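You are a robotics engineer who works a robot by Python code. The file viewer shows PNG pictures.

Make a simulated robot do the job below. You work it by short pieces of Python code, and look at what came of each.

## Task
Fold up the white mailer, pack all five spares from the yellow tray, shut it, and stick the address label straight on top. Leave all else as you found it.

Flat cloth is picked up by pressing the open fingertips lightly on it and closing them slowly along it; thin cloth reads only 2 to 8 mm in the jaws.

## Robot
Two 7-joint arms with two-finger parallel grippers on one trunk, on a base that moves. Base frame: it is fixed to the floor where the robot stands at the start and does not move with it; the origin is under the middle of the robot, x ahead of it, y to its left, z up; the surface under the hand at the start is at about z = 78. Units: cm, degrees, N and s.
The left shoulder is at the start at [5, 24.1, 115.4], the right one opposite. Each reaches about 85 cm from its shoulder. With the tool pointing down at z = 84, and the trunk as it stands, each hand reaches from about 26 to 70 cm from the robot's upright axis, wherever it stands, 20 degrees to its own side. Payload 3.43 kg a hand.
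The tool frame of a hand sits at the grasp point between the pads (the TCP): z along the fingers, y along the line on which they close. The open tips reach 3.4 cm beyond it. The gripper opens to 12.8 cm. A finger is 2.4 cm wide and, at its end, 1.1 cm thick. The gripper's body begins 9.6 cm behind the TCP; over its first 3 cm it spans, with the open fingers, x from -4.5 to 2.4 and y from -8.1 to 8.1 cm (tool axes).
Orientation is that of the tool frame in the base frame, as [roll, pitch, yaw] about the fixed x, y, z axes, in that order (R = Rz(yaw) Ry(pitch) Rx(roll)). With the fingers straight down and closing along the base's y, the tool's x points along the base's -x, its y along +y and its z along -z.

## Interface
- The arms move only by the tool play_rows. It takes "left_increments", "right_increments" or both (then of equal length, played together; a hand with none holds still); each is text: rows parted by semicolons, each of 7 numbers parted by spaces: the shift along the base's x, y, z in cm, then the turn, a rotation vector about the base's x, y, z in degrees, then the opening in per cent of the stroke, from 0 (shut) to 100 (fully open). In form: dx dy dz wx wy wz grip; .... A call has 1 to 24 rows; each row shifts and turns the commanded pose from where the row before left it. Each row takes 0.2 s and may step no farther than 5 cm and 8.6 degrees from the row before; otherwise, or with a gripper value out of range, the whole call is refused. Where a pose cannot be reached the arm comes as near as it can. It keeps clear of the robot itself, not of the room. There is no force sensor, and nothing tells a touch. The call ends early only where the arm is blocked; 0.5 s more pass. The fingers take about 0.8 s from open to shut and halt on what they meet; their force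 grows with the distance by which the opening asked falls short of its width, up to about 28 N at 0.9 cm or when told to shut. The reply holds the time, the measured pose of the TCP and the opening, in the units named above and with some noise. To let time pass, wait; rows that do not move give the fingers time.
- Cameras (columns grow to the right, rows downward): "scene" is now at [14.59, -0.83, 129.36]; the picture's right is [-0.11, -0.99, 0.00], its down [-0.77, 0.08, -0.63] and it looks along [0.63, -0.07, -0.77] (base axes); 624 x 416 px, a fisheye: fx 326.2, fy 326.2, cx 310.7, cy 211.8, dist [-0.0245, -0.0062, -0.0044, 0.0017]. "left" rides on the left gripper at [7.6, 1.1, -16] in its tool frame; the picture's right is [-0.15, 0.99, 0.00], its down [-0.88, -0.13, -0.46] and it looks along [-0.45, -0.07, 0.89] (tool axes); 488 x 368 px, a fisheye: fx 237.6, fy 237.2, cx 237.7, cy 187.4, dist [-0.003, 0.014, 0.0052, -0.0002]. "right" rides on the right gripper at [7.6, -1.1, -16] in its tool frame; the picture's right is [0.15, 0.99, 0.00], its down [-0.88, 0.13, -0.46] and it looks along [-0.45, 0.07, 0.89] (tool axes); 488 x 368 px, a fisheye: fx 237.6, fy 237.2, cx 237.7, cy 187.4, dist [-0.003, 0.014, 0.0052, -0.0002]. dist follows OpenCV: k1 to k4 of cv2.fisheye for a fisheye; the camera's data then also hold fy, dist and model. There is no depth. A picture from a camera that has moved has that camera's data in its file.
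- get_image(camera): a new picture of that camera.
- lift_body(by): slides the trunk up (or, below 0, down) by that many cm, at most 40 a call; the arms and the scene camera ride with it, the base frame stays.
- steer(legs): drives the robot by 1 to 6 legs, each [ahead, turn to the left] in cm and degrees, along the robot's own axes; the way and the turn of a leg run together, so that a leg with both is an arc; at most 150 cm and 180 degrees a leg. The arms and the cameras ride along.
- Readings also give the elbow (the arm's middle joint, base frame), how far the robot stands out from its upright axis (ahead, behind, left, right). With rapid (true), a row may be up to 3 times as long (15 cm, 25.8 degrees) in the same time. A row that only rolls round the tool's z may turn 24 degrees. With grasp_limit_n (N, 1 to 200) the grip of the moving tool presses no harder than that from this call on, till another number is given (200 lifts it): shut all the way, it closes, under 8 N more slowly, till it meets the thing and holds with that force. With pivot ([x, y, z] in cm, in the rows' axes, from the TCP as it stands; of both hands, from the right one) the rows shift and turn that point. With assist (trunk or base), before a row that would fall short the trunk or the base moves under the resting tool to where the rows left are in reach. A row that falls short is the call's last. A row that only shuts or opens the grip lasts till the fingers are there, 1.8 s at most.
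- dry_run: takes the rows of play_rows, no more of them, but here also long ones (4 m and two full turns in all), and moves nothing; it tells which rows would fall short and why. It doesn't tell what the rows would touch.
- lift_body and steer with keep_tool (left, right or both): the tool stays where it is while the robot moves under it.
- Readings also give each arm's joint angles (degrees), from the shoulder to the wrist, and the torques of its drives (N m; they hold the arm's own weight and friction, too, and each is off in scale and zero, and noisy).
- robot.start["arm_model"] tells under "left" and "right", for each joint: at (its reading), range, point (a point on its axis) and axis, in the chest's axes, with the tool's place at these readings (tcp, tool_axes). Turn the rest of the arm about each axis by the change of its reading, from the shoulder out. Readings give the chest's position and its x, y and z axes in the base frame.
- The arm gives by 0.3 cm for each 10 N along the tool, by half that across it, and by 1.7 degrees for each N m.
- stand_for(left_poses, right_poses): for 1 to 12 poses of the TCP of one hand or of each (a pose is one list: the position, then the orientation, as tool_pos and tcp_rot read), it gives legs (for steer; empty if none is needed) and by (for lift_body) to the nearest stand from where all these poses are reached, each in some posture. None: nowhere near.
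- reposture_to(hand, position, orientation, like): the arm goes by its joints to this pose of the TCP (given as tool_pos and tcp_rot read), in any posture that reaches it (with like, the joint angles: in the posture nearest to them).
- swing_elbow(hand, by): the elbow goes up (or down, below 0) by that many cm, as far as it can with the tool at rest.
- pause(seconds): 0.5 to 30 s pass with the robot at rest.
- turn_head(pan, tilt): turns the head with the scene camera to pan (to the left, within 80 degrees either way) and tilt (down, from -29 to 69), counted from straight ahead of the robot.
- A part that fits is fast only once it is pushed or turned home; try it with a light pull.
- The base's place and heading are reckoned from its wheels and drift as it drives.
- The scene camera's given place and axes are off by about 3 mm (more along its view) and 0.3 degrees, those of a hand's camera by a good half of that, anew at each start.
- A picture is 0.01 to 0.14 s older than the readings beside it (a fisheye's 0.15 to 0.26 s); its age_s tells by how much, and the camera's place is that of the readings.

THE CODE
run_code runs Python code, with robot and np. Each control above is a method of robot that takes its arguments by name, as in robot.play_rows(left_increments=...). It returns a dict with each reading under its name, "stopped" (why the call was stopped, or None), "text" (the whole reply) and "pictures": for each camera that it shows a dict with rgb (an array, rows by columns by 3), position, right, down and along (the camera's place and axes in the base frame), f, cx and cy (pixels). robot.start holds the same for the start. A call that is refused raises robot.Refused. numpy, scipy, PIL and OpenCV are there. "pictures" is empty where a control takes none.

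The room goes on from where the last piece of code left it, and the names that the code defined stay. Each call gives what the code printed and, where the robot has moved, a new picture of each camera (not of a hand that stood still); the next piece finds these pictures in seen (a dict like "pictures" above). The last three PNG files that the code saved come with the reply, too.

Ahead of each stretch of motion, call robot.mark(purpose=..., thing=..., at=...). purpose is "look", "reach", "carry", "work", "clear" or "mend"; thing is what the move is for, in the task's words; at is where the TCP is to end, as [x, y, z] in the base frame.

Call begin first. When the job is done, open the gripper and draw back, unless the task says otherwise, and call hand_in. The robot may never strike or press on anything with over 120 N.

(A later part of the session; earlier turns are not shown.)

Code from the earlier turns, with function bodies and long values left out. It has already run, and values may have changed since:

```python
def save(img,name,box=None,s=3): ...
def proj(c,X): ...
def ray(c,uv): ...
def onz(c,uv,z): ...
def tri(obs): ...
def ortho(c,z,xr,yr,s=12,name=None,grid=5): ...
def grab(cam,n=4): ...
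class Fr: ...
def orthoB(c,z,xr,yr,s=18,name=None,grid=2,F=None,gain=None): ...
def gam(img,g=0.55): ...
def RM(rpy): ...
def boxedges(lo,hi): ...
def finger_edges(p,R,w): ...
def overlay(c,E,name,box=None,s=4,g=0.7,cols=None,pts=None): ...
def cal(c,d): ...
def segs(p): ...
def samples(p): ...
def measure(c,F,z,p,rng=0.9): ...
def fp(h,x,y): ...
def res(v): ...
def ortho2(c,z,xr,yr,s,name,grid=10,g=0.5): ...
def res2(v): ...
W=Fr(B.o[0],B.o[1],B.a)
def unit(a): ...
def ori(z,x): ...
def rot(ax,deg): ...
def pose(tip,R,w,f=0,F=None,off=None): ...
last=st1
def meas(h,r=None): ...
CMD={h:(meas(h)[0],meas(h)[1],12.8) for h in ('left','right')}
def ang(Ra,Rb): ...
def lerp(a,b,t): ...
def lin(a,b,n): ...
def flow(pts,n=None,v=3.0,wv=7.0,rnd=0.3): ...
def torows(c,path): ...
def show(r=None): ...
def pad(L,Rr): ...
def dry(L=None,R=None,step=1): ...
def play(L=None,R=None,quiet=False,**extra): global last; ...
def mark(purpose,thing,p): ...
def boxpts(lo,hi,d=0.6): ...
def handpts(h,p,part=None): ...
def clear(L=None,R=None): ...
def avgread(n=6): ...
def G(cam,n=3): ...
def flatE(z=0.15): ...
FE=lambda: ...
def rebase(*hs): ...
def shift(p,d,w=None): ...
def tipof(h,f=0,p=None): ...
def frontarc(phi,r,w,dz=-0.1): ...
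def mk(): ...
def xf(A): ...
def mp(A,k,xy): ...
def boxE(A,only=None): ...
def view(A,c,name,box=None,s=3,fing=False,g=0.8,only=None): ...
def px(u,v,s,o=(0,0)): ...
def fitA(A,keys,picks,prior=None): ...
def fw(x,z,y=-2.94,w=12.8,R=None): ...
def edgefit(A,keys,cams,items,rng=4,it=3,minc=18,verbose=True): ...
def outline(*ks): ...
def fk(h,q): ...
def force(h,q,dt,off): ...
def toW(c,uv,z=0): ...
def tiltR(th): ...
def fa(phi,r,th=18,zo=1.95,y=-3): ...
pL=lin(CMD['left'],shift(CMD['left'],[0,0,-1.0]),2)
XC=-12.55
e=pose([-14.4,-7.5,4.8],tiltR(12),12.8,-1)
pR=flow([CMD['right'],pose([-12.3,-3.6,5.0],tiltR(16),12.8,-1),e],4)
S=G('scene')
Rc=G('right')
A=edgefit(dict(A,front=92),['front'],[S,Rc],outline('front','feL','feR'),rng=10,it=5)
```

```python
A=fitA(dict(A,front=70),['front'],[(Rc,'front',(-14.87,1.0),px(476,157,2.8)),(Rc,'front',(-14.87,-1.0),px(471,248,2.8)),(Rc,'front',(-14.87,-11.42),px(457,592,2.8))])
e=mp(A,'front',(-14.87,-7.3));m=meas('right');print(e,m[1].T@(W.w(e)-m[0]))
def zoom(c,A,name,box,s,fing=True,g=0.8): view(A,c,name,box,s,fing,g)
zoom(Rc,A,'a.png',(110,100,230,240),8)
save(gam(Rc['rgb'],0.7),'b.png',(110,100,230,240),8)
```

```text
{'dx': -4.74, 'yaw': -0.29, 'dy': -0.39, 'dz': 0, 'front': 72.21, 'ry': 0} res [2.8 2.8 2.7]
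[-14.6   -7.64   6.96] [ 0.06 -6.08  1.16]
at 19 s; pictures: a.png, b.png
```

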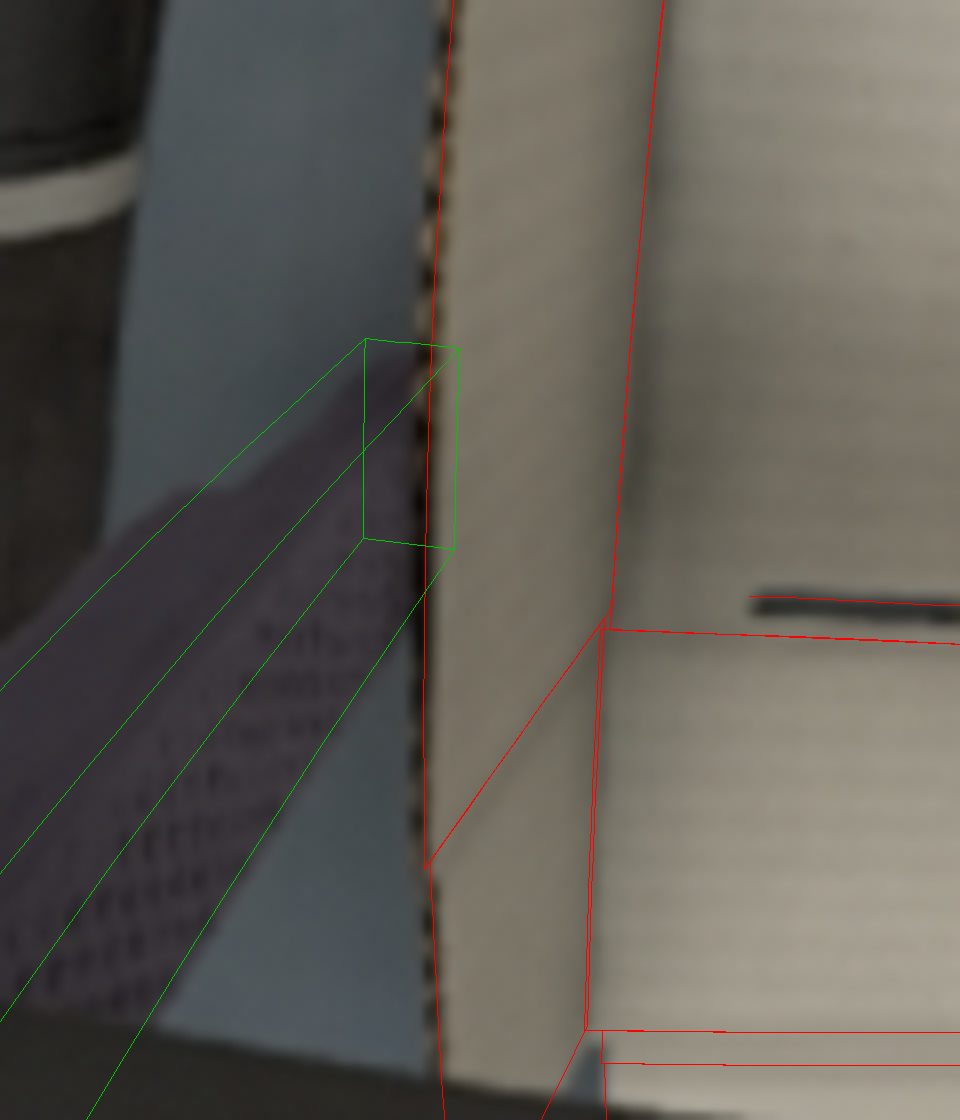

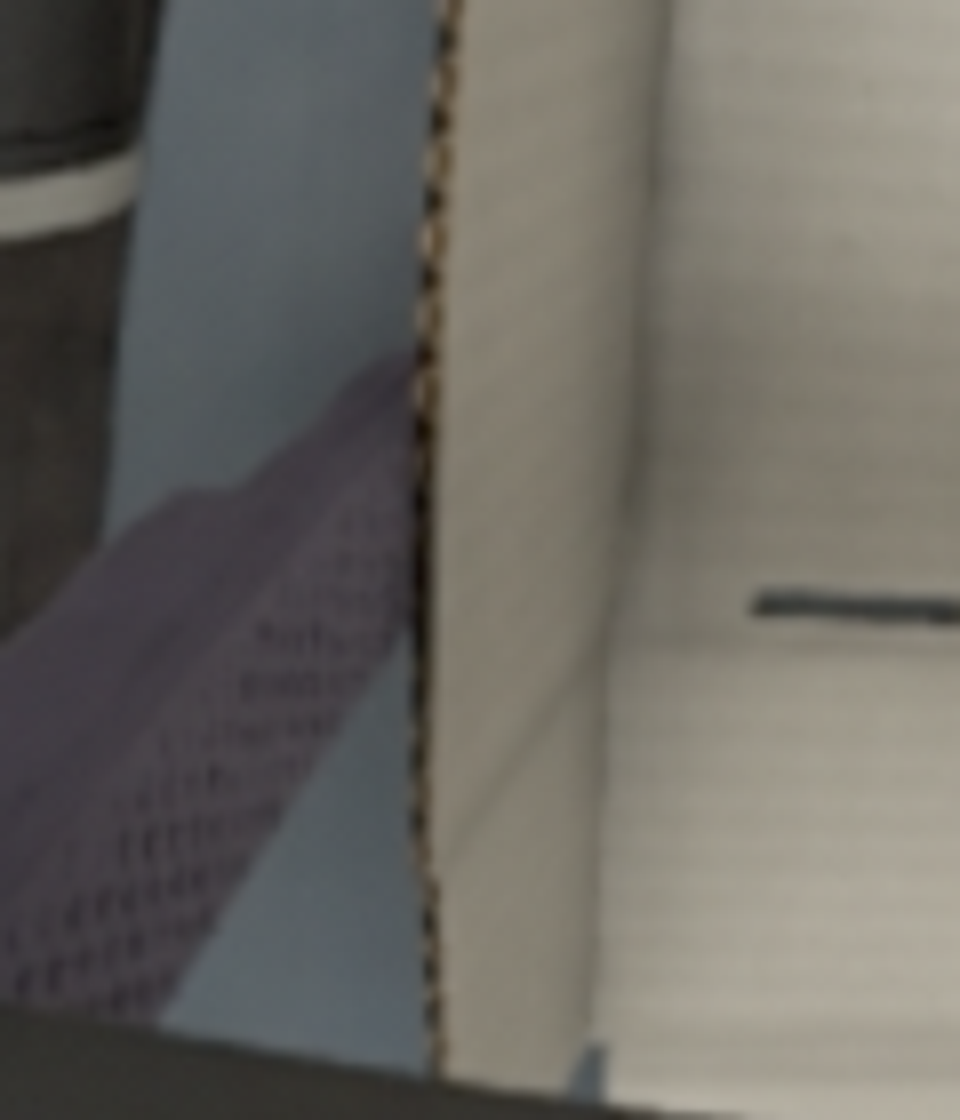

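```python
e=pose([-17.6,-12.5,3.6],tiltR(10),12.8,-1)
pR=flow([CMD['right'],pose([-16.6,-9,4.1],tiltR(11),12.8,-1),e],3)
play(None,pR);print(tipof('right',-1))
S=G('scene');Lc=G('left');Rc=G('right')
view(A,S,'a.png',(140,130,480,380),4)
view(A,Rc,'b.png',None,2.8,True)
```

```text
left tip [-2.2  -2.71  0.89] err [ 0.4  -0.18  1.38] [-1.5  -0.71  0.59] w 0.00/0.00 q [  63   35  -91   96  -78   34 -138] tq [ 2.02  0.69 -2.97  0.66 -0.79  2.41  0.04] elb [-17.07  43.61  25.15]
right tip [-11.38 -12.73   4.61] err [-0.11 -0.25 -0.11] [ 0.4  -0.5   0.28] w 12.80/12.80 q [  81   49  -96  137 -113   85   -1] tq [ 9.27 -0.73  3.79  0.7  -0.05  0.12  0.19] elb [-18.8  -42.6   33.54]
t 20.0 stopped None chest z 115.25
[-17.67 -12.75   3.44]
at 20 s; pictures: scene, right, a.png, b.png
```

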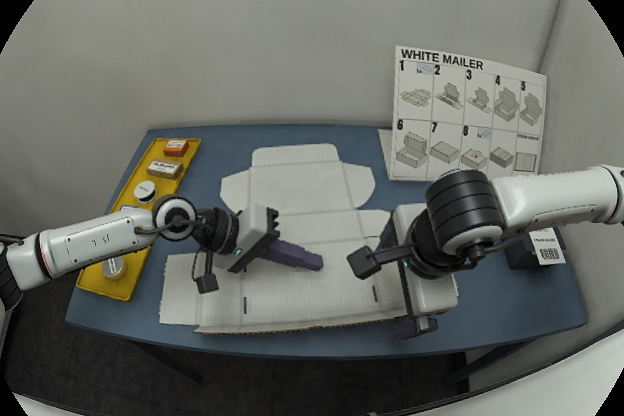

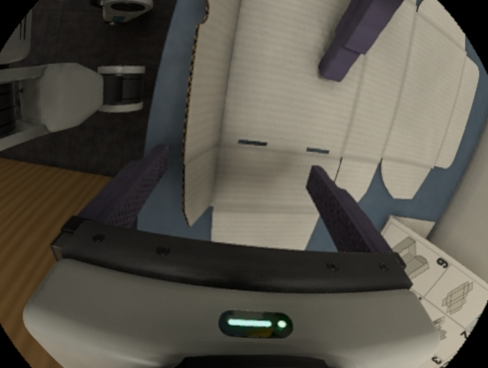

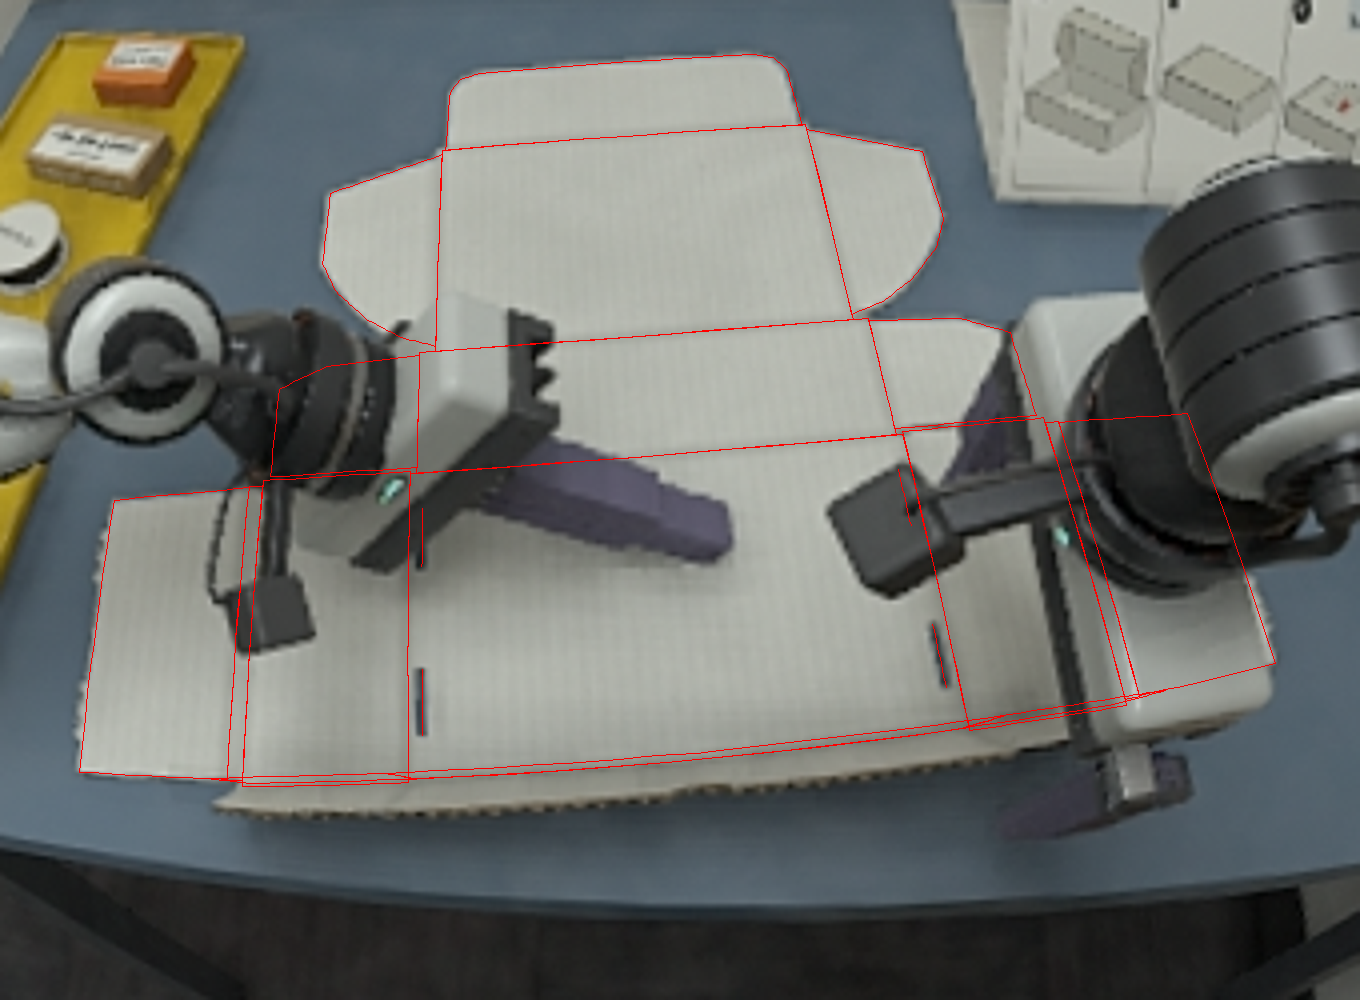

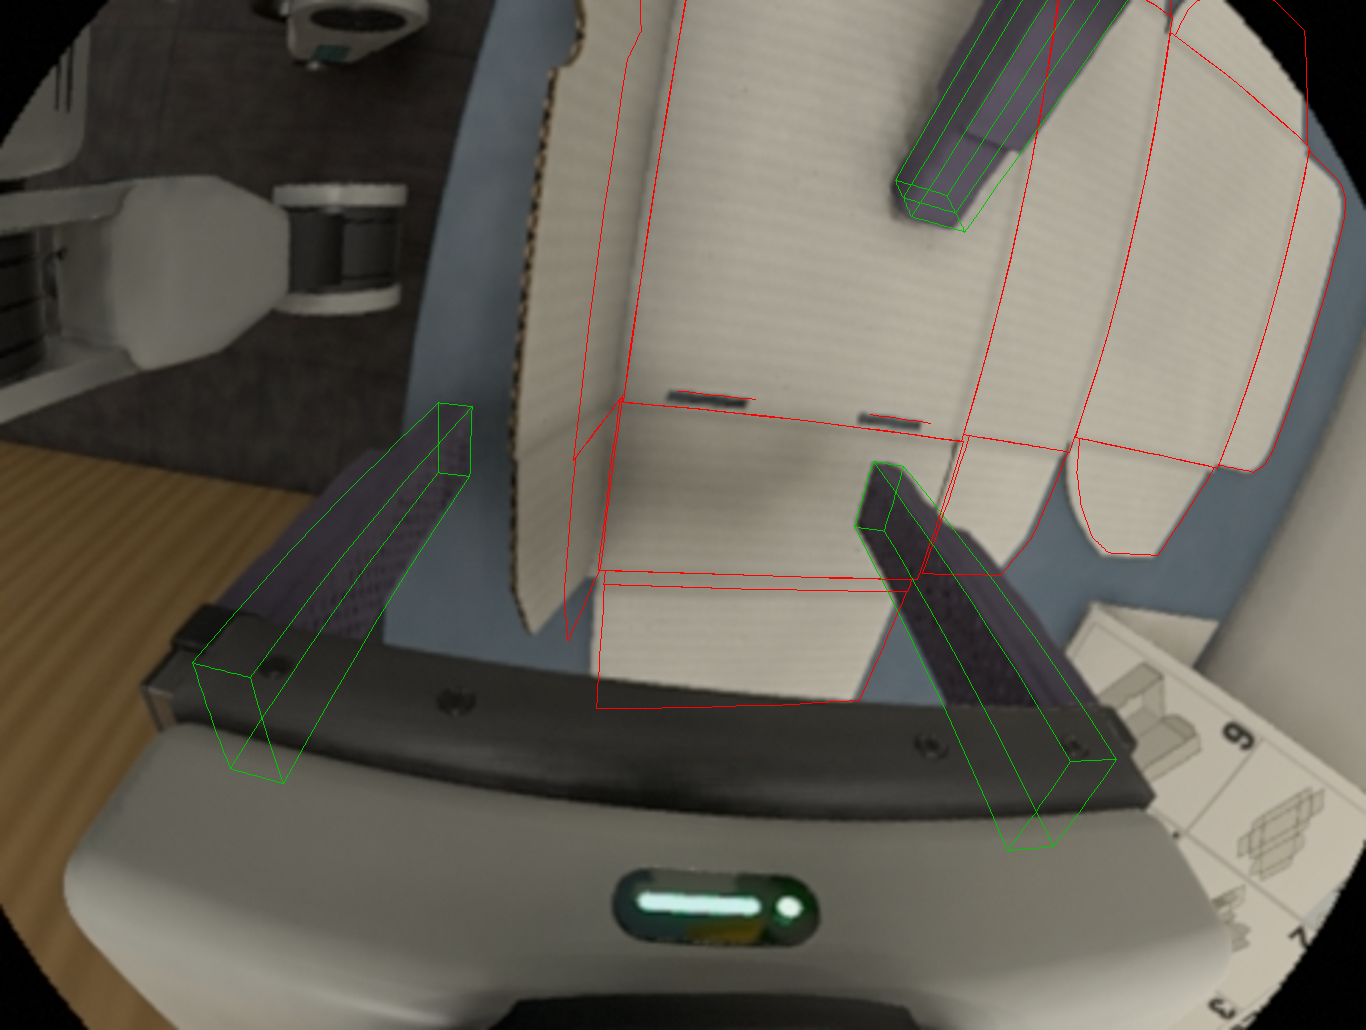

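```python
o=(140,130)
A=fitA(dict(A,front=60),['front'],[(Rc,'front',(-14.87,-1.0),px(553,70,2.8)),(Rc,'front',(-14.87,-11.42),px(516,492,2.8)),(Rc,'feR',(-13.2,-18.66),px(531,634,2.8)),(S,'feL',(-13.2,18.66),px(213,806,4,o))])
view(A,Lc,'b.png',None,2.8,True)
```

```text
{'dx': -4.74, 'yaw': -0.29, 'dy': -0.39, 'dz': 0, 'front': 58.25, 'ry': 0} res [ 5.6 16.2  1.4  1.8]
at 20 s; pictures: b.png
```

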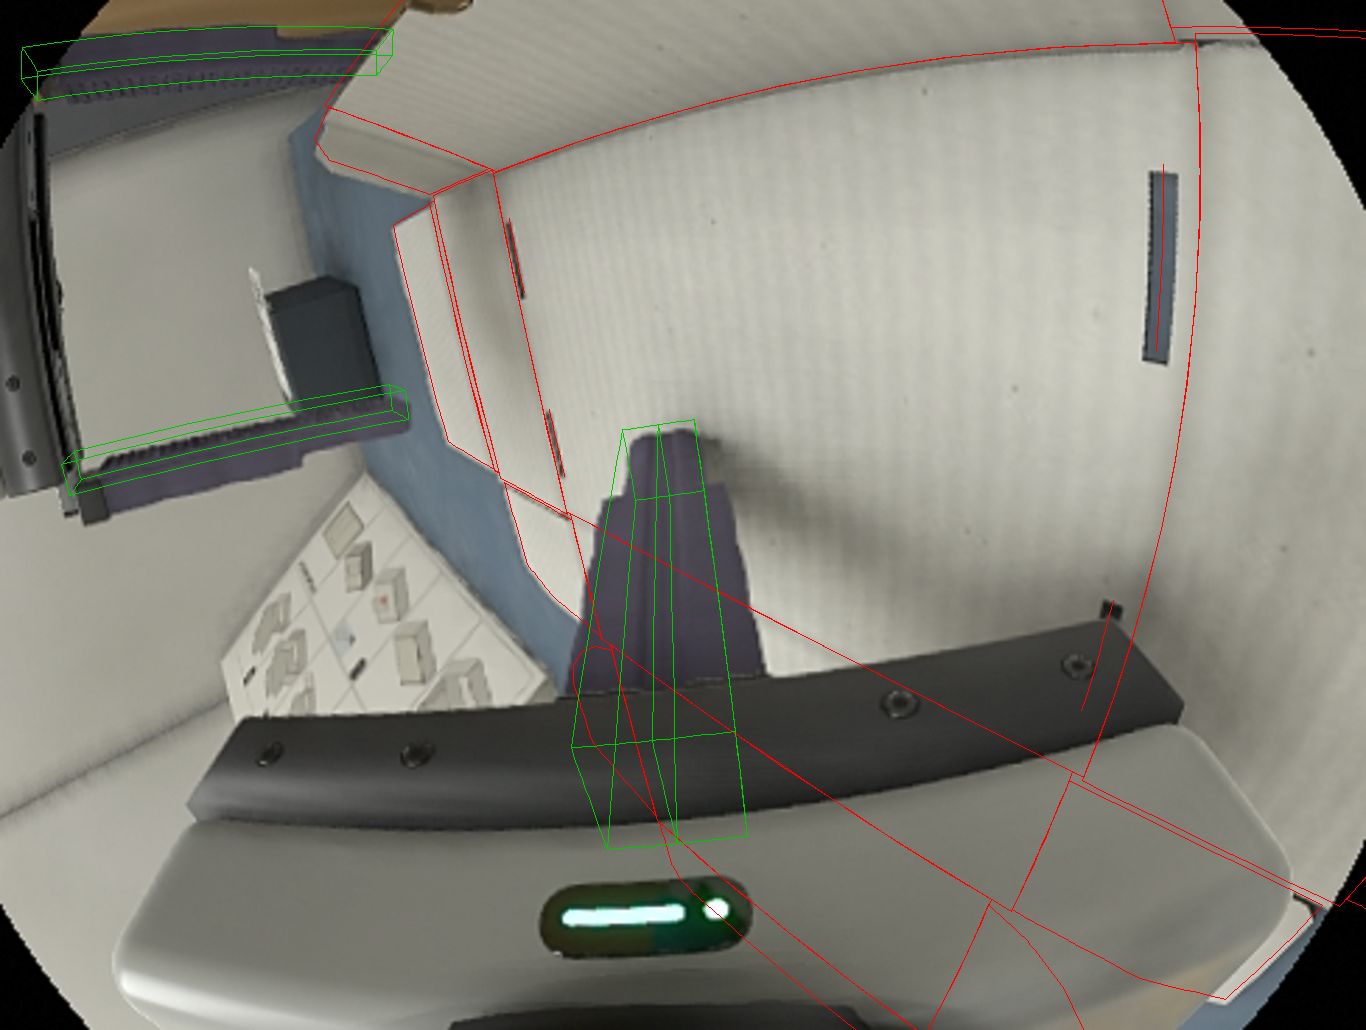

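```python
XC=-12.4
def ft(phi,r=5.0,y=-9.0,th=10): return pose([XC-r*np.cos(np.radians(phi)),y,r*np.sin(np.radians(phi))+0.1],tiltR(th),12.8,-1)
down=[ft(47,6.0,-11),ft(58,5.3,-9.6)]+[ft(a) for a in (76,96,116,136,154,168,175)]
back=[ft(175),ft(160),ft(138),ft(114,5,-9.5),ft(90,5,-11.5),pose([-14.6,-14.5,4.0],tiltR(8),12.8,-1),pose([-15.6,-16.4,3.2],tiltR(6),12.8,-1)]
clear(None,down+back)
mark('work','white mailer: front wall',down[-1])
play(None,down);print(tipof('right',-1))
Rc=G('right');S=G('scene');view(dict(A,front=168),Rc,'a.png',None,2.8,True)
mark('reach','white mailer: front right ear',back[-1])
play(None,back[1:]);print(tipof('right',-1))
S=G('scene');Lc=G('left');Rc=G('right')
view(dict(A,front=80),S,'b.png',(140,130,480,380),4)
view(dict(A,front=80),Rc,'c.png',None,2.8,True)
```

```text
hand-hand [ 9.2  8.3  8.   8.4  8.7  7.5  6.5  6.   5.8  5.8  6.2  7.4  9.1 10.2 11.5 12.8] body over table L 2.5 R 12.1
left tip [-2.21 -2.7   0.9 ] err [ 0.38 -0.17  1.39] [-1.49 -1.01  0.58] w 0.00/0.00 q [  63   35  -91   96  -78   33 -139] tq [ 1.75  1.32 -3.64  1.4  -0.47  2.92  0.17] elb [-17.06  43.87  25.3 ]
right tip [-1.88 -9.04  3.13] err [-0.51 -0.05  1.51] [-0.03  4.3   0.88] w 12.80/12.80 q [  81   36  -94  109 -105   82  -16] tq [ 4.89 -2.65 -0.01 -4.52 -2.81 -4.01  0.57] elb [-14.2  -37.53  33.35]
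t 22.2 stopped None chest z 115.64
[-8.25 -9.14  2.49]
left tip [-2.24 -2.65  0.78] err [ 0.38 -0.12  1.27] [-1.5  -0.6   0.19] w 0.00/0.00 q [  63   35  -91   96  -78   34 -139] tq [ 2.38  1.48 -2.48 -0.28 -0.91  2.36 -0.13] elb [-17.06  43.87  25.3 ]
right tip [ -9.53 -16.52   3.86] err [-0.31 -0.14 -0.01] [ 0.3  -0.3  -0.12] w 12.80/12.80 q [  80   56  -94  130 -109   82  -14] tq [ 9.36 -0.36  3.83  0.47  0.05  0.03  0.29] elb [-21.66 -45.3   34.01]
t 24.2 stopped None chest z 115.67
[-15.89 -16.5    3.16]
at 24 s; pictures: scene, right, a.png, b.png, c.png
```

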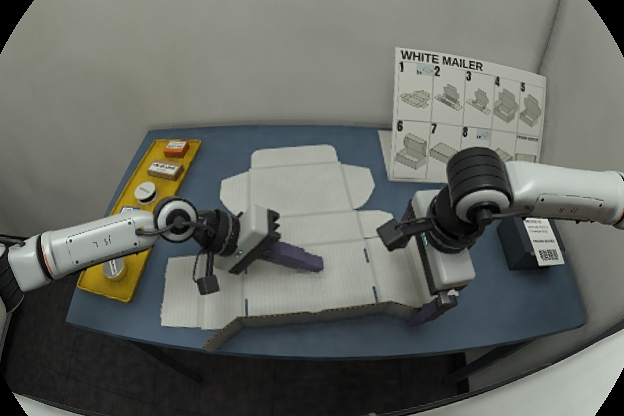

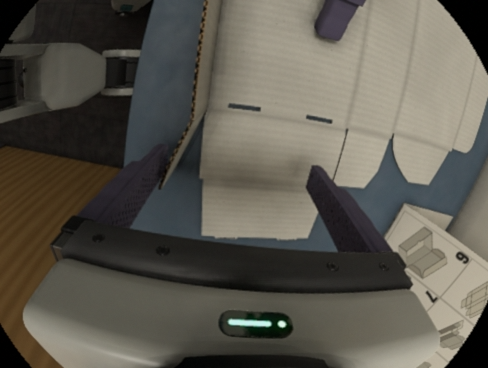

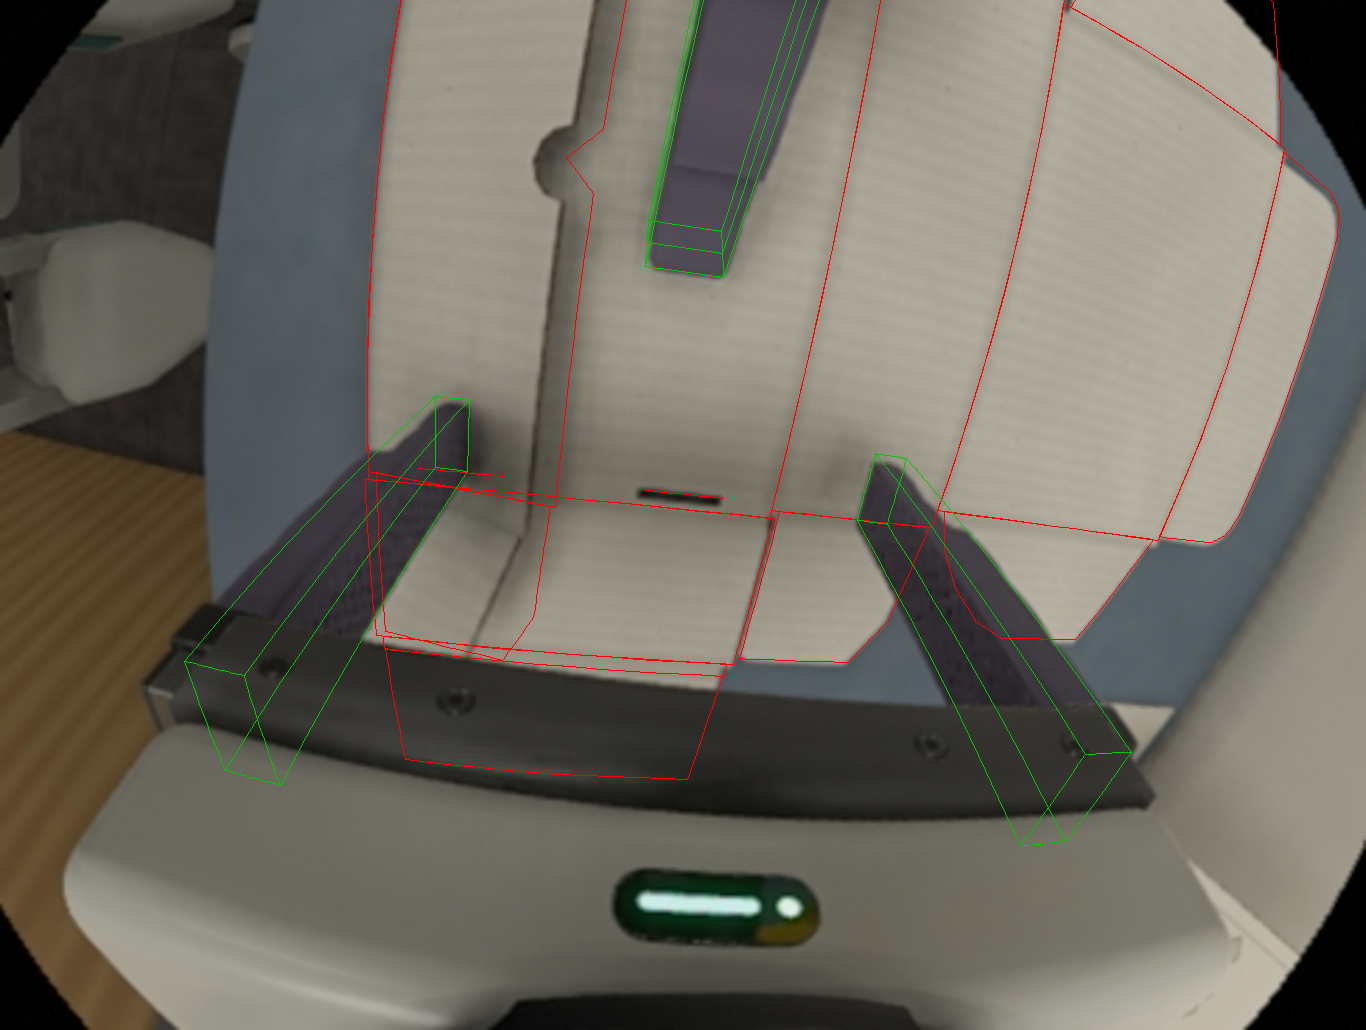

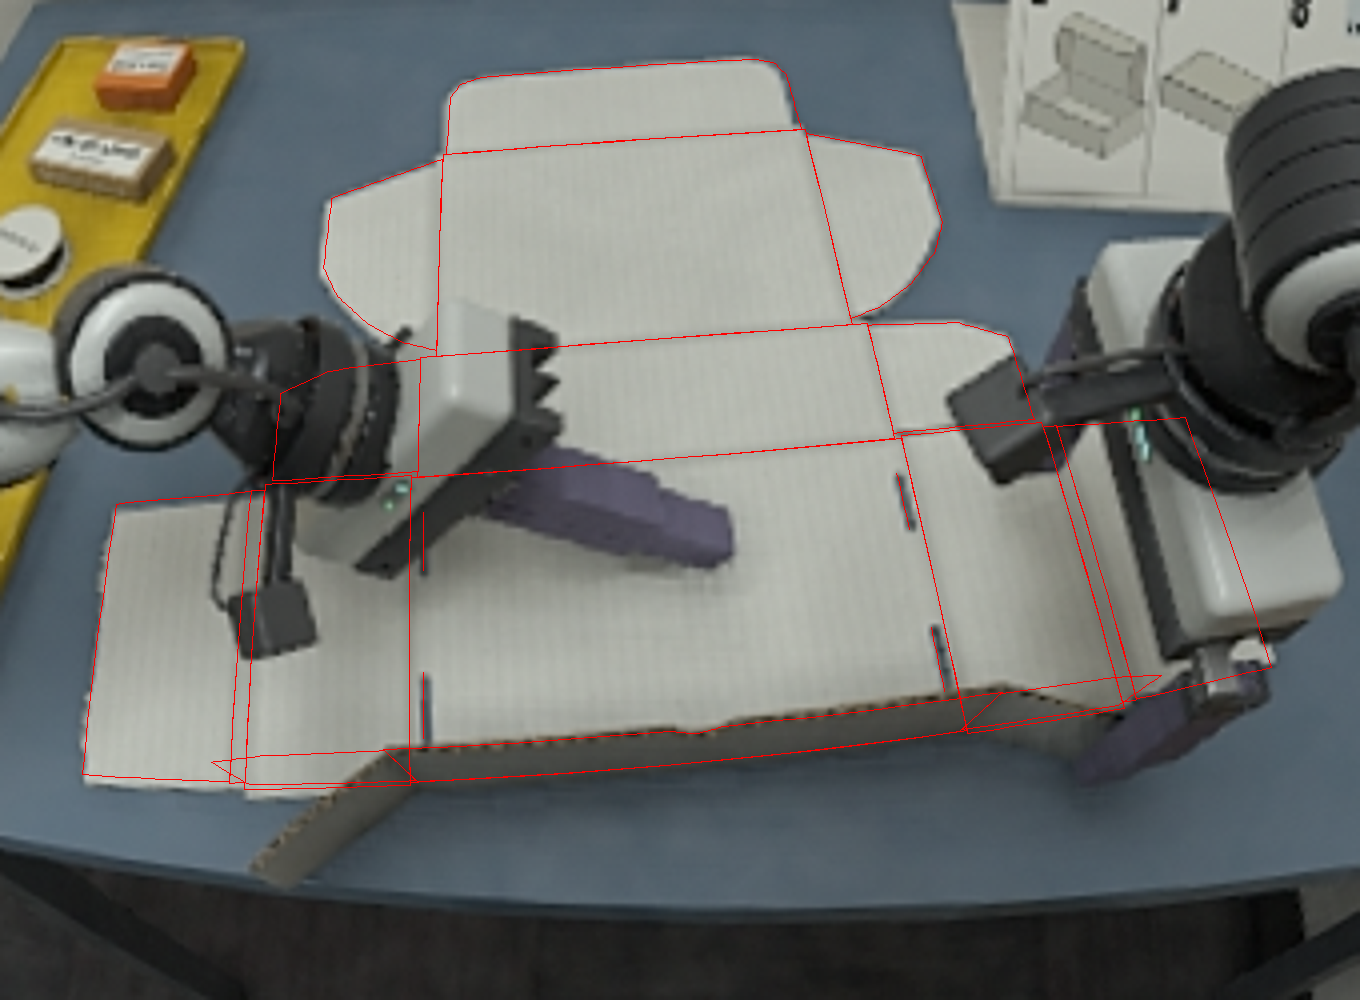

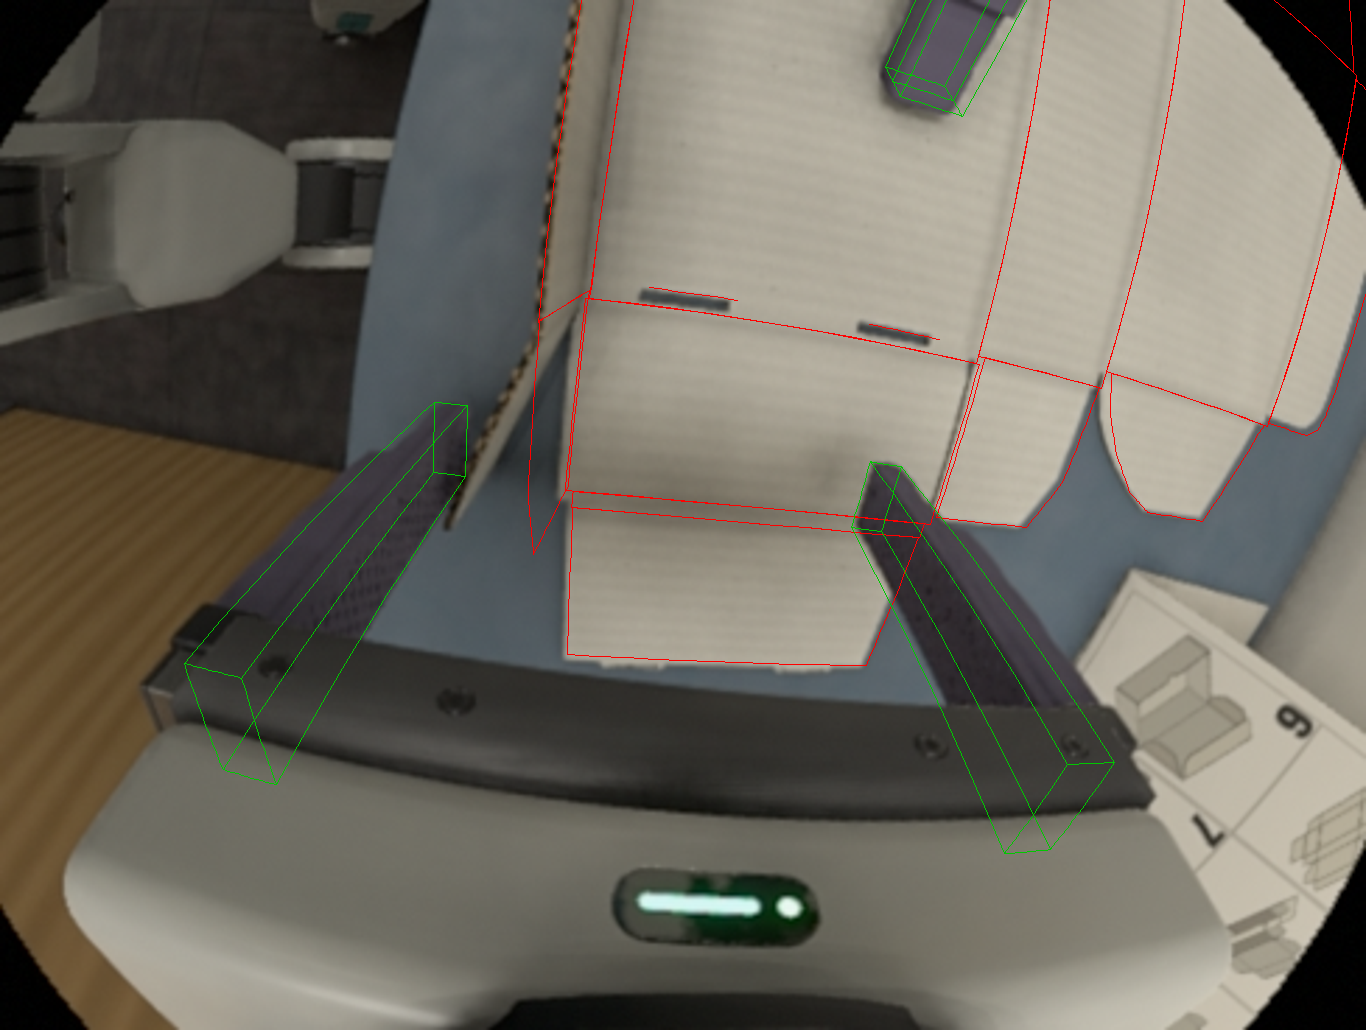

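```python
A=edgefit(dict(A,front=80),['dx','dy','yaw'],[S,Rc],outline('base','inL','inR','beR','tuck','wingR','wingL'),rng=4,it=3)
A=fitA(dict(A,front=80,feL=-30,feR=-27),['front','feL','feR'],[(S,'front',(-14.87,11.42),px(387,749,4,o)),(S,'front',(-14.87,-11.42),px(1003,686,4,o)),(S,'feL',(-13.2,18.66),px(250,868,4,o)),(S,'feL',(-7.95,18.66),px(288,888,4,o)),(Rc,'feR',(-13.2,-18.66),px(447,528,2.8)),(Rc,'front',(-14.87,-11.42),px(537,342,2.8))])
view(A,S,'a.png',(170,280,330,370),8)
save(gam(S['rgb'],0.7),'b.png',(170,280,330,370),8)
view(A,Lc,'c.png',None,2.8,True)
```

```text
{'dx': -4.96, 'yaw': 0.31, 'dy': -0.51, 'dz': 0, 'front': 80, 'ry': 0} 114 med res 0.51
{'dx': -4.96, 'yaw': 0.31, 'dy': -0.51, 'dz': 0, 'front': 81.73, 'ry': 0, 'feL': -34.39, 'feR': -23.79} res [1.  1.2 0.8 0.5 0.7 4.2]
at 24 s; pictures: a.png, b.png, c.png
```

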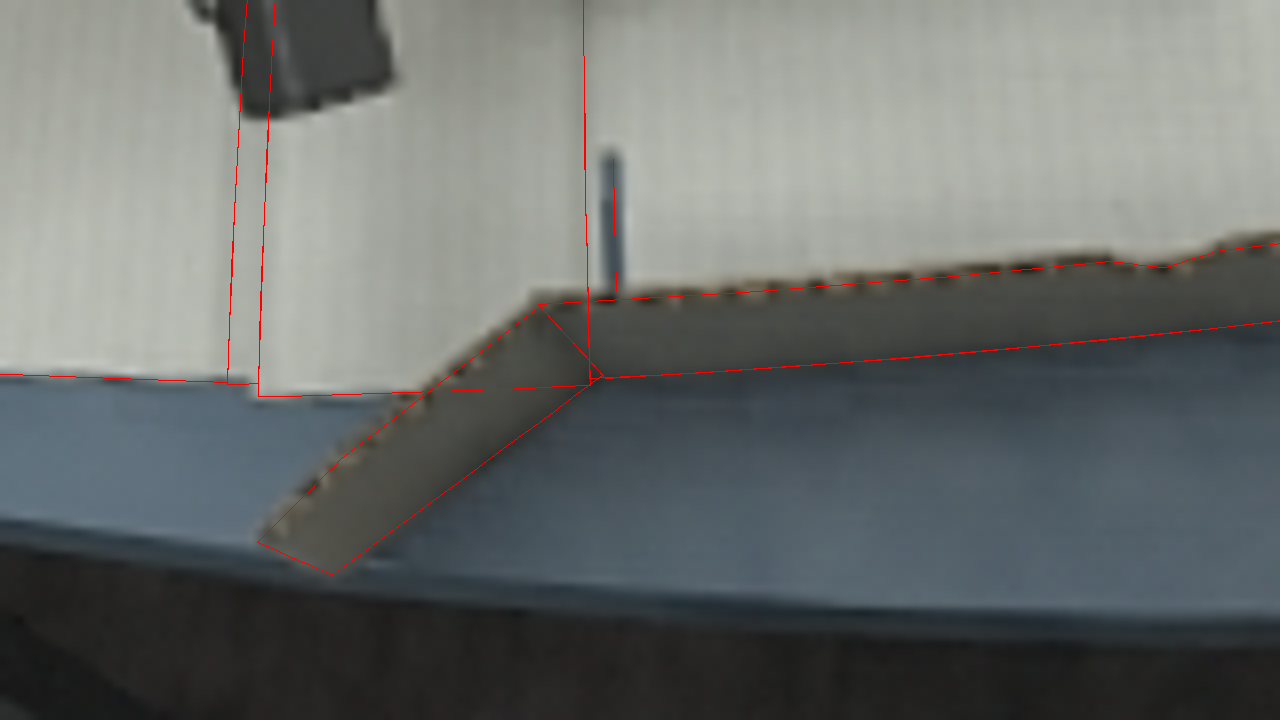

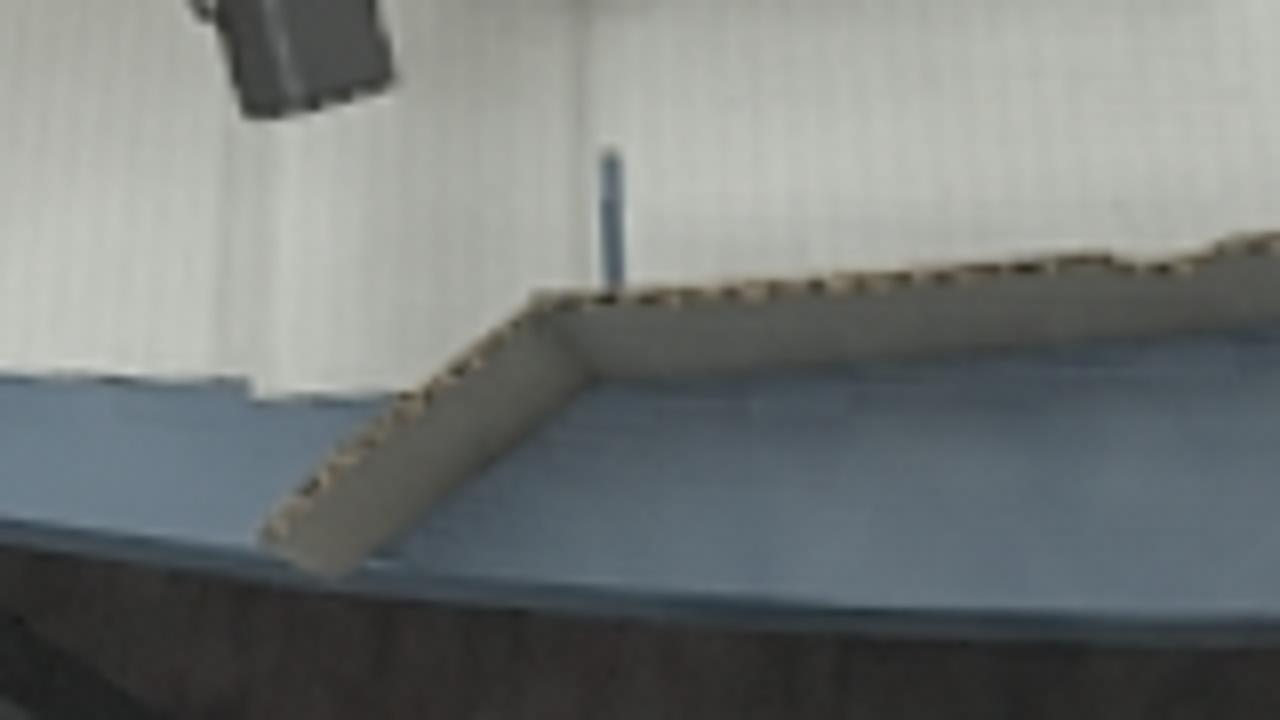

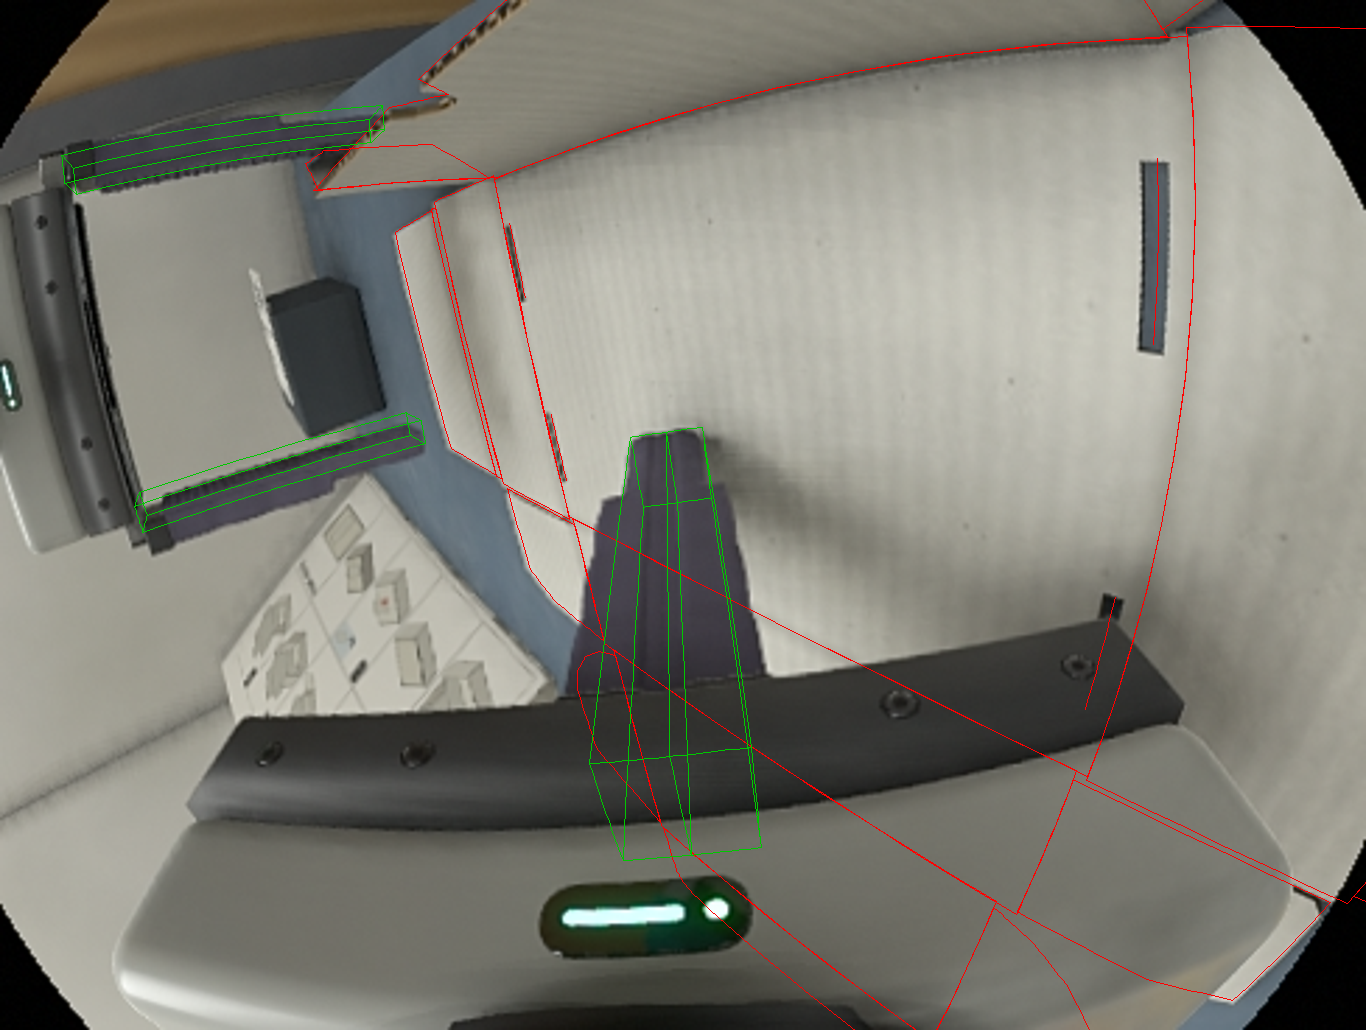

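```python
def earpath(A,k,psis,r,h,R,w,f,corner):
    """finger corner follows the ear's outer face; corner(psi)-> tool-frame point"""
    out=[];s=1 if k[-1]=='L' else -1;sx=-1 if k[0]=='f' else 1
    for ps in psis:
        a=dict(A);a[k]=ps;q=mp(a,k,(sx*(7.61+h),s*(11.42+r)))
        out.append(pose(q,R,w,off=corner(ps)))
    return out
Re=tiltR(5)
cor=lambda ps:[1.2*np.clip(ps/20,-1,1),-6.4-1.1*np.clip((ps-80)/25,0,1),3.4]
fwd=earpath(dict(A,front=85),'feR',(-10,10,32,55,78,100,120,138,151),5.2,3.3,Re,12.8,-1,cor)
bk=earpath(dict(A,front=85),'feR',(135,112,88,64,42),5.2,3.3,Re,12.8,-1,cor)
for p in fwd+bk: print(tipof('right',-1,p),end=' ')
clear(None,fwd+bk)
mark('work','white mailer: front right ear',fwd[-1])
play(None,fwd)
Rc=G('right');view(dict(A,feR=145),Rc,'a.png',None,2.8,True)
```

```text
[-13.67 -16.5    3.26] [-11.87 -17.69   3.42] [-10.03 -17.57   3.58] [ -8.54 -16.13   3.71] [ -7.72 -14.23   3.78] [ -6.82 -12.24   3.86] [ -7.23 -10.55   3.83] [-8.25 -9.29  3.74] [-9.21 -8.61  3.65] [-8.06 -9.48  3.75] [ -6.91 -11.2    3.85] [ -7.27 -13.33   3.82] [ -8.13 -15.43   3.74] [ -9.31 -17.02   3.64] hand-hand [12.8 14.2 14.1 13.1 11.1  9.1  7.9  7.4  7.6  7.5  8.3 10.2 12.3 13.7] body over table L 2.5 R 15.1
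left tip [-2.23 -2.65  0.78] err [ 0.38 -0.12  1.27] [-1.5  -0.61  0.39] w 0.00/0.00 q [  63   35  -91   96  -78   34 -139] tq [ 2.85  2.61 -3.11  0.26 -0.93  2.35  0.  ] elb [-17.09  43.69  24.96]
right tip [-2.88 -8.91  4.19] err [-0.07 -0.31 -0.03] [ 0.2  -0.5   0.18] w 12.79/12.80 q [  82   36  -93  112 -104   84  -14] tq [11.87 -0.54  4.47  1.2   0.19 -0.08  0.22] elb [-14.56 -37.53  33.89]
t 26.4 stopped None chest z 115.4
at 26 s; pictures: scene, right, a.png
```

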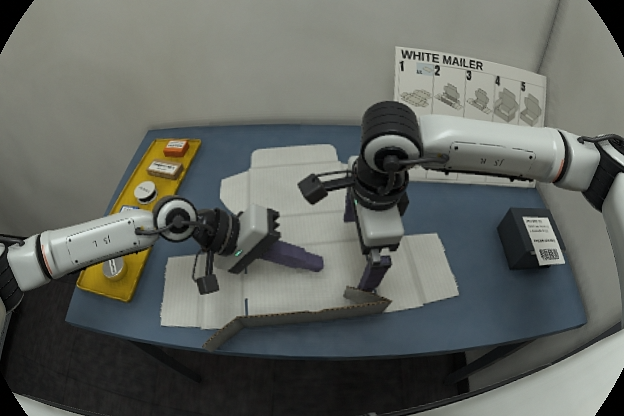

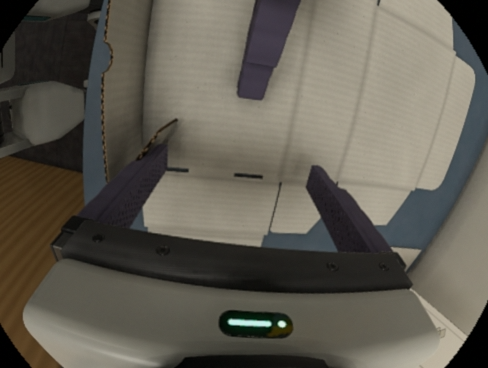

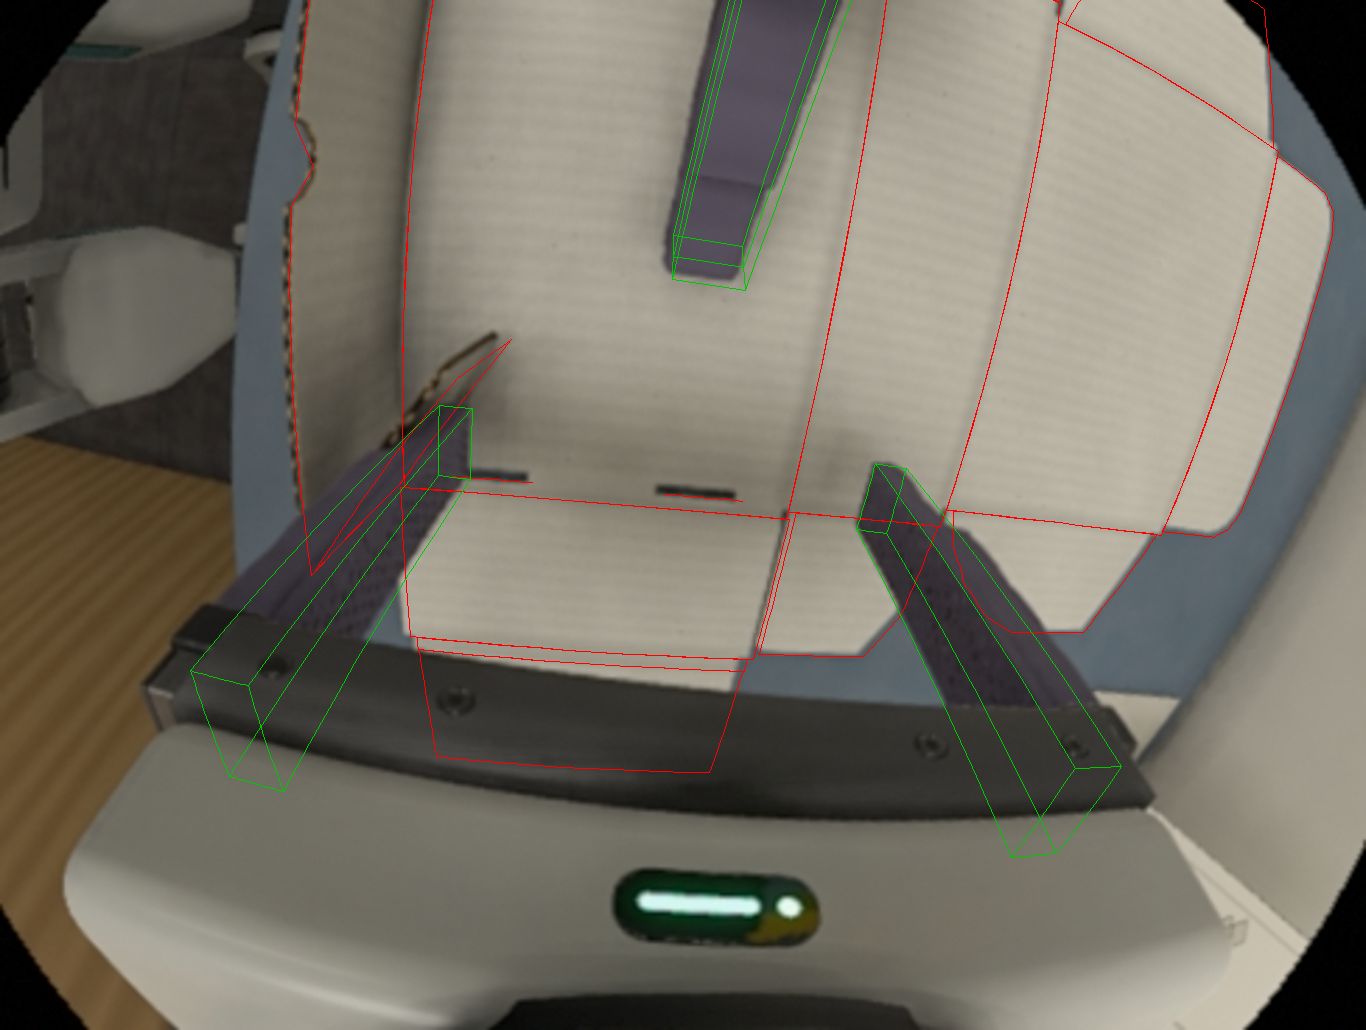

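```python
e=pose([-2.5,-15,4.5],tiltR(3),12.8,-1)
pR=flow([CMD['right'],bk[0],pose([-6,-11.5,3.9],Re,12.8,-1),e],5)
mark('clear','white mailer: front right ear',e)
play(None,pR)
S=G('scene');Lc=G('left');Rc=G('right')
view(dict(A,feR=80),S,'b.png',(140,130,480,380),4)
view(dict(A,feR=80),Lc,'c.png',None,2.8,True)
```

```text
left tip [-2.24 -2.66  0.78] err [ 0.38 -0.13  1.27] [-1.5  -0.61  0.39] w 0.00/0.00 q [  63   35  -91   96  -78   34 -139] tq [ 2.55  2.24 -2.77  0.06 -0.91  2.4  -0.01] elb [-17.09  43.69  24.96]
right tip [  3.82 -15.25   4.8 ] err [-0.08 -0.26 -0.04] [ 0.2  -0.2   0.28] w 12.80/12.80 q [ 83  40 -91  96 -98  83 -33] tq [13.2   0.01  4.6   0.76 -0.02 -0.12  0.26] elb [-15.88 -39.18  34.16]
t 28.5 stopped None chest z 115.4
at 29 s; pictures: scene, right, b.png, c.png
```

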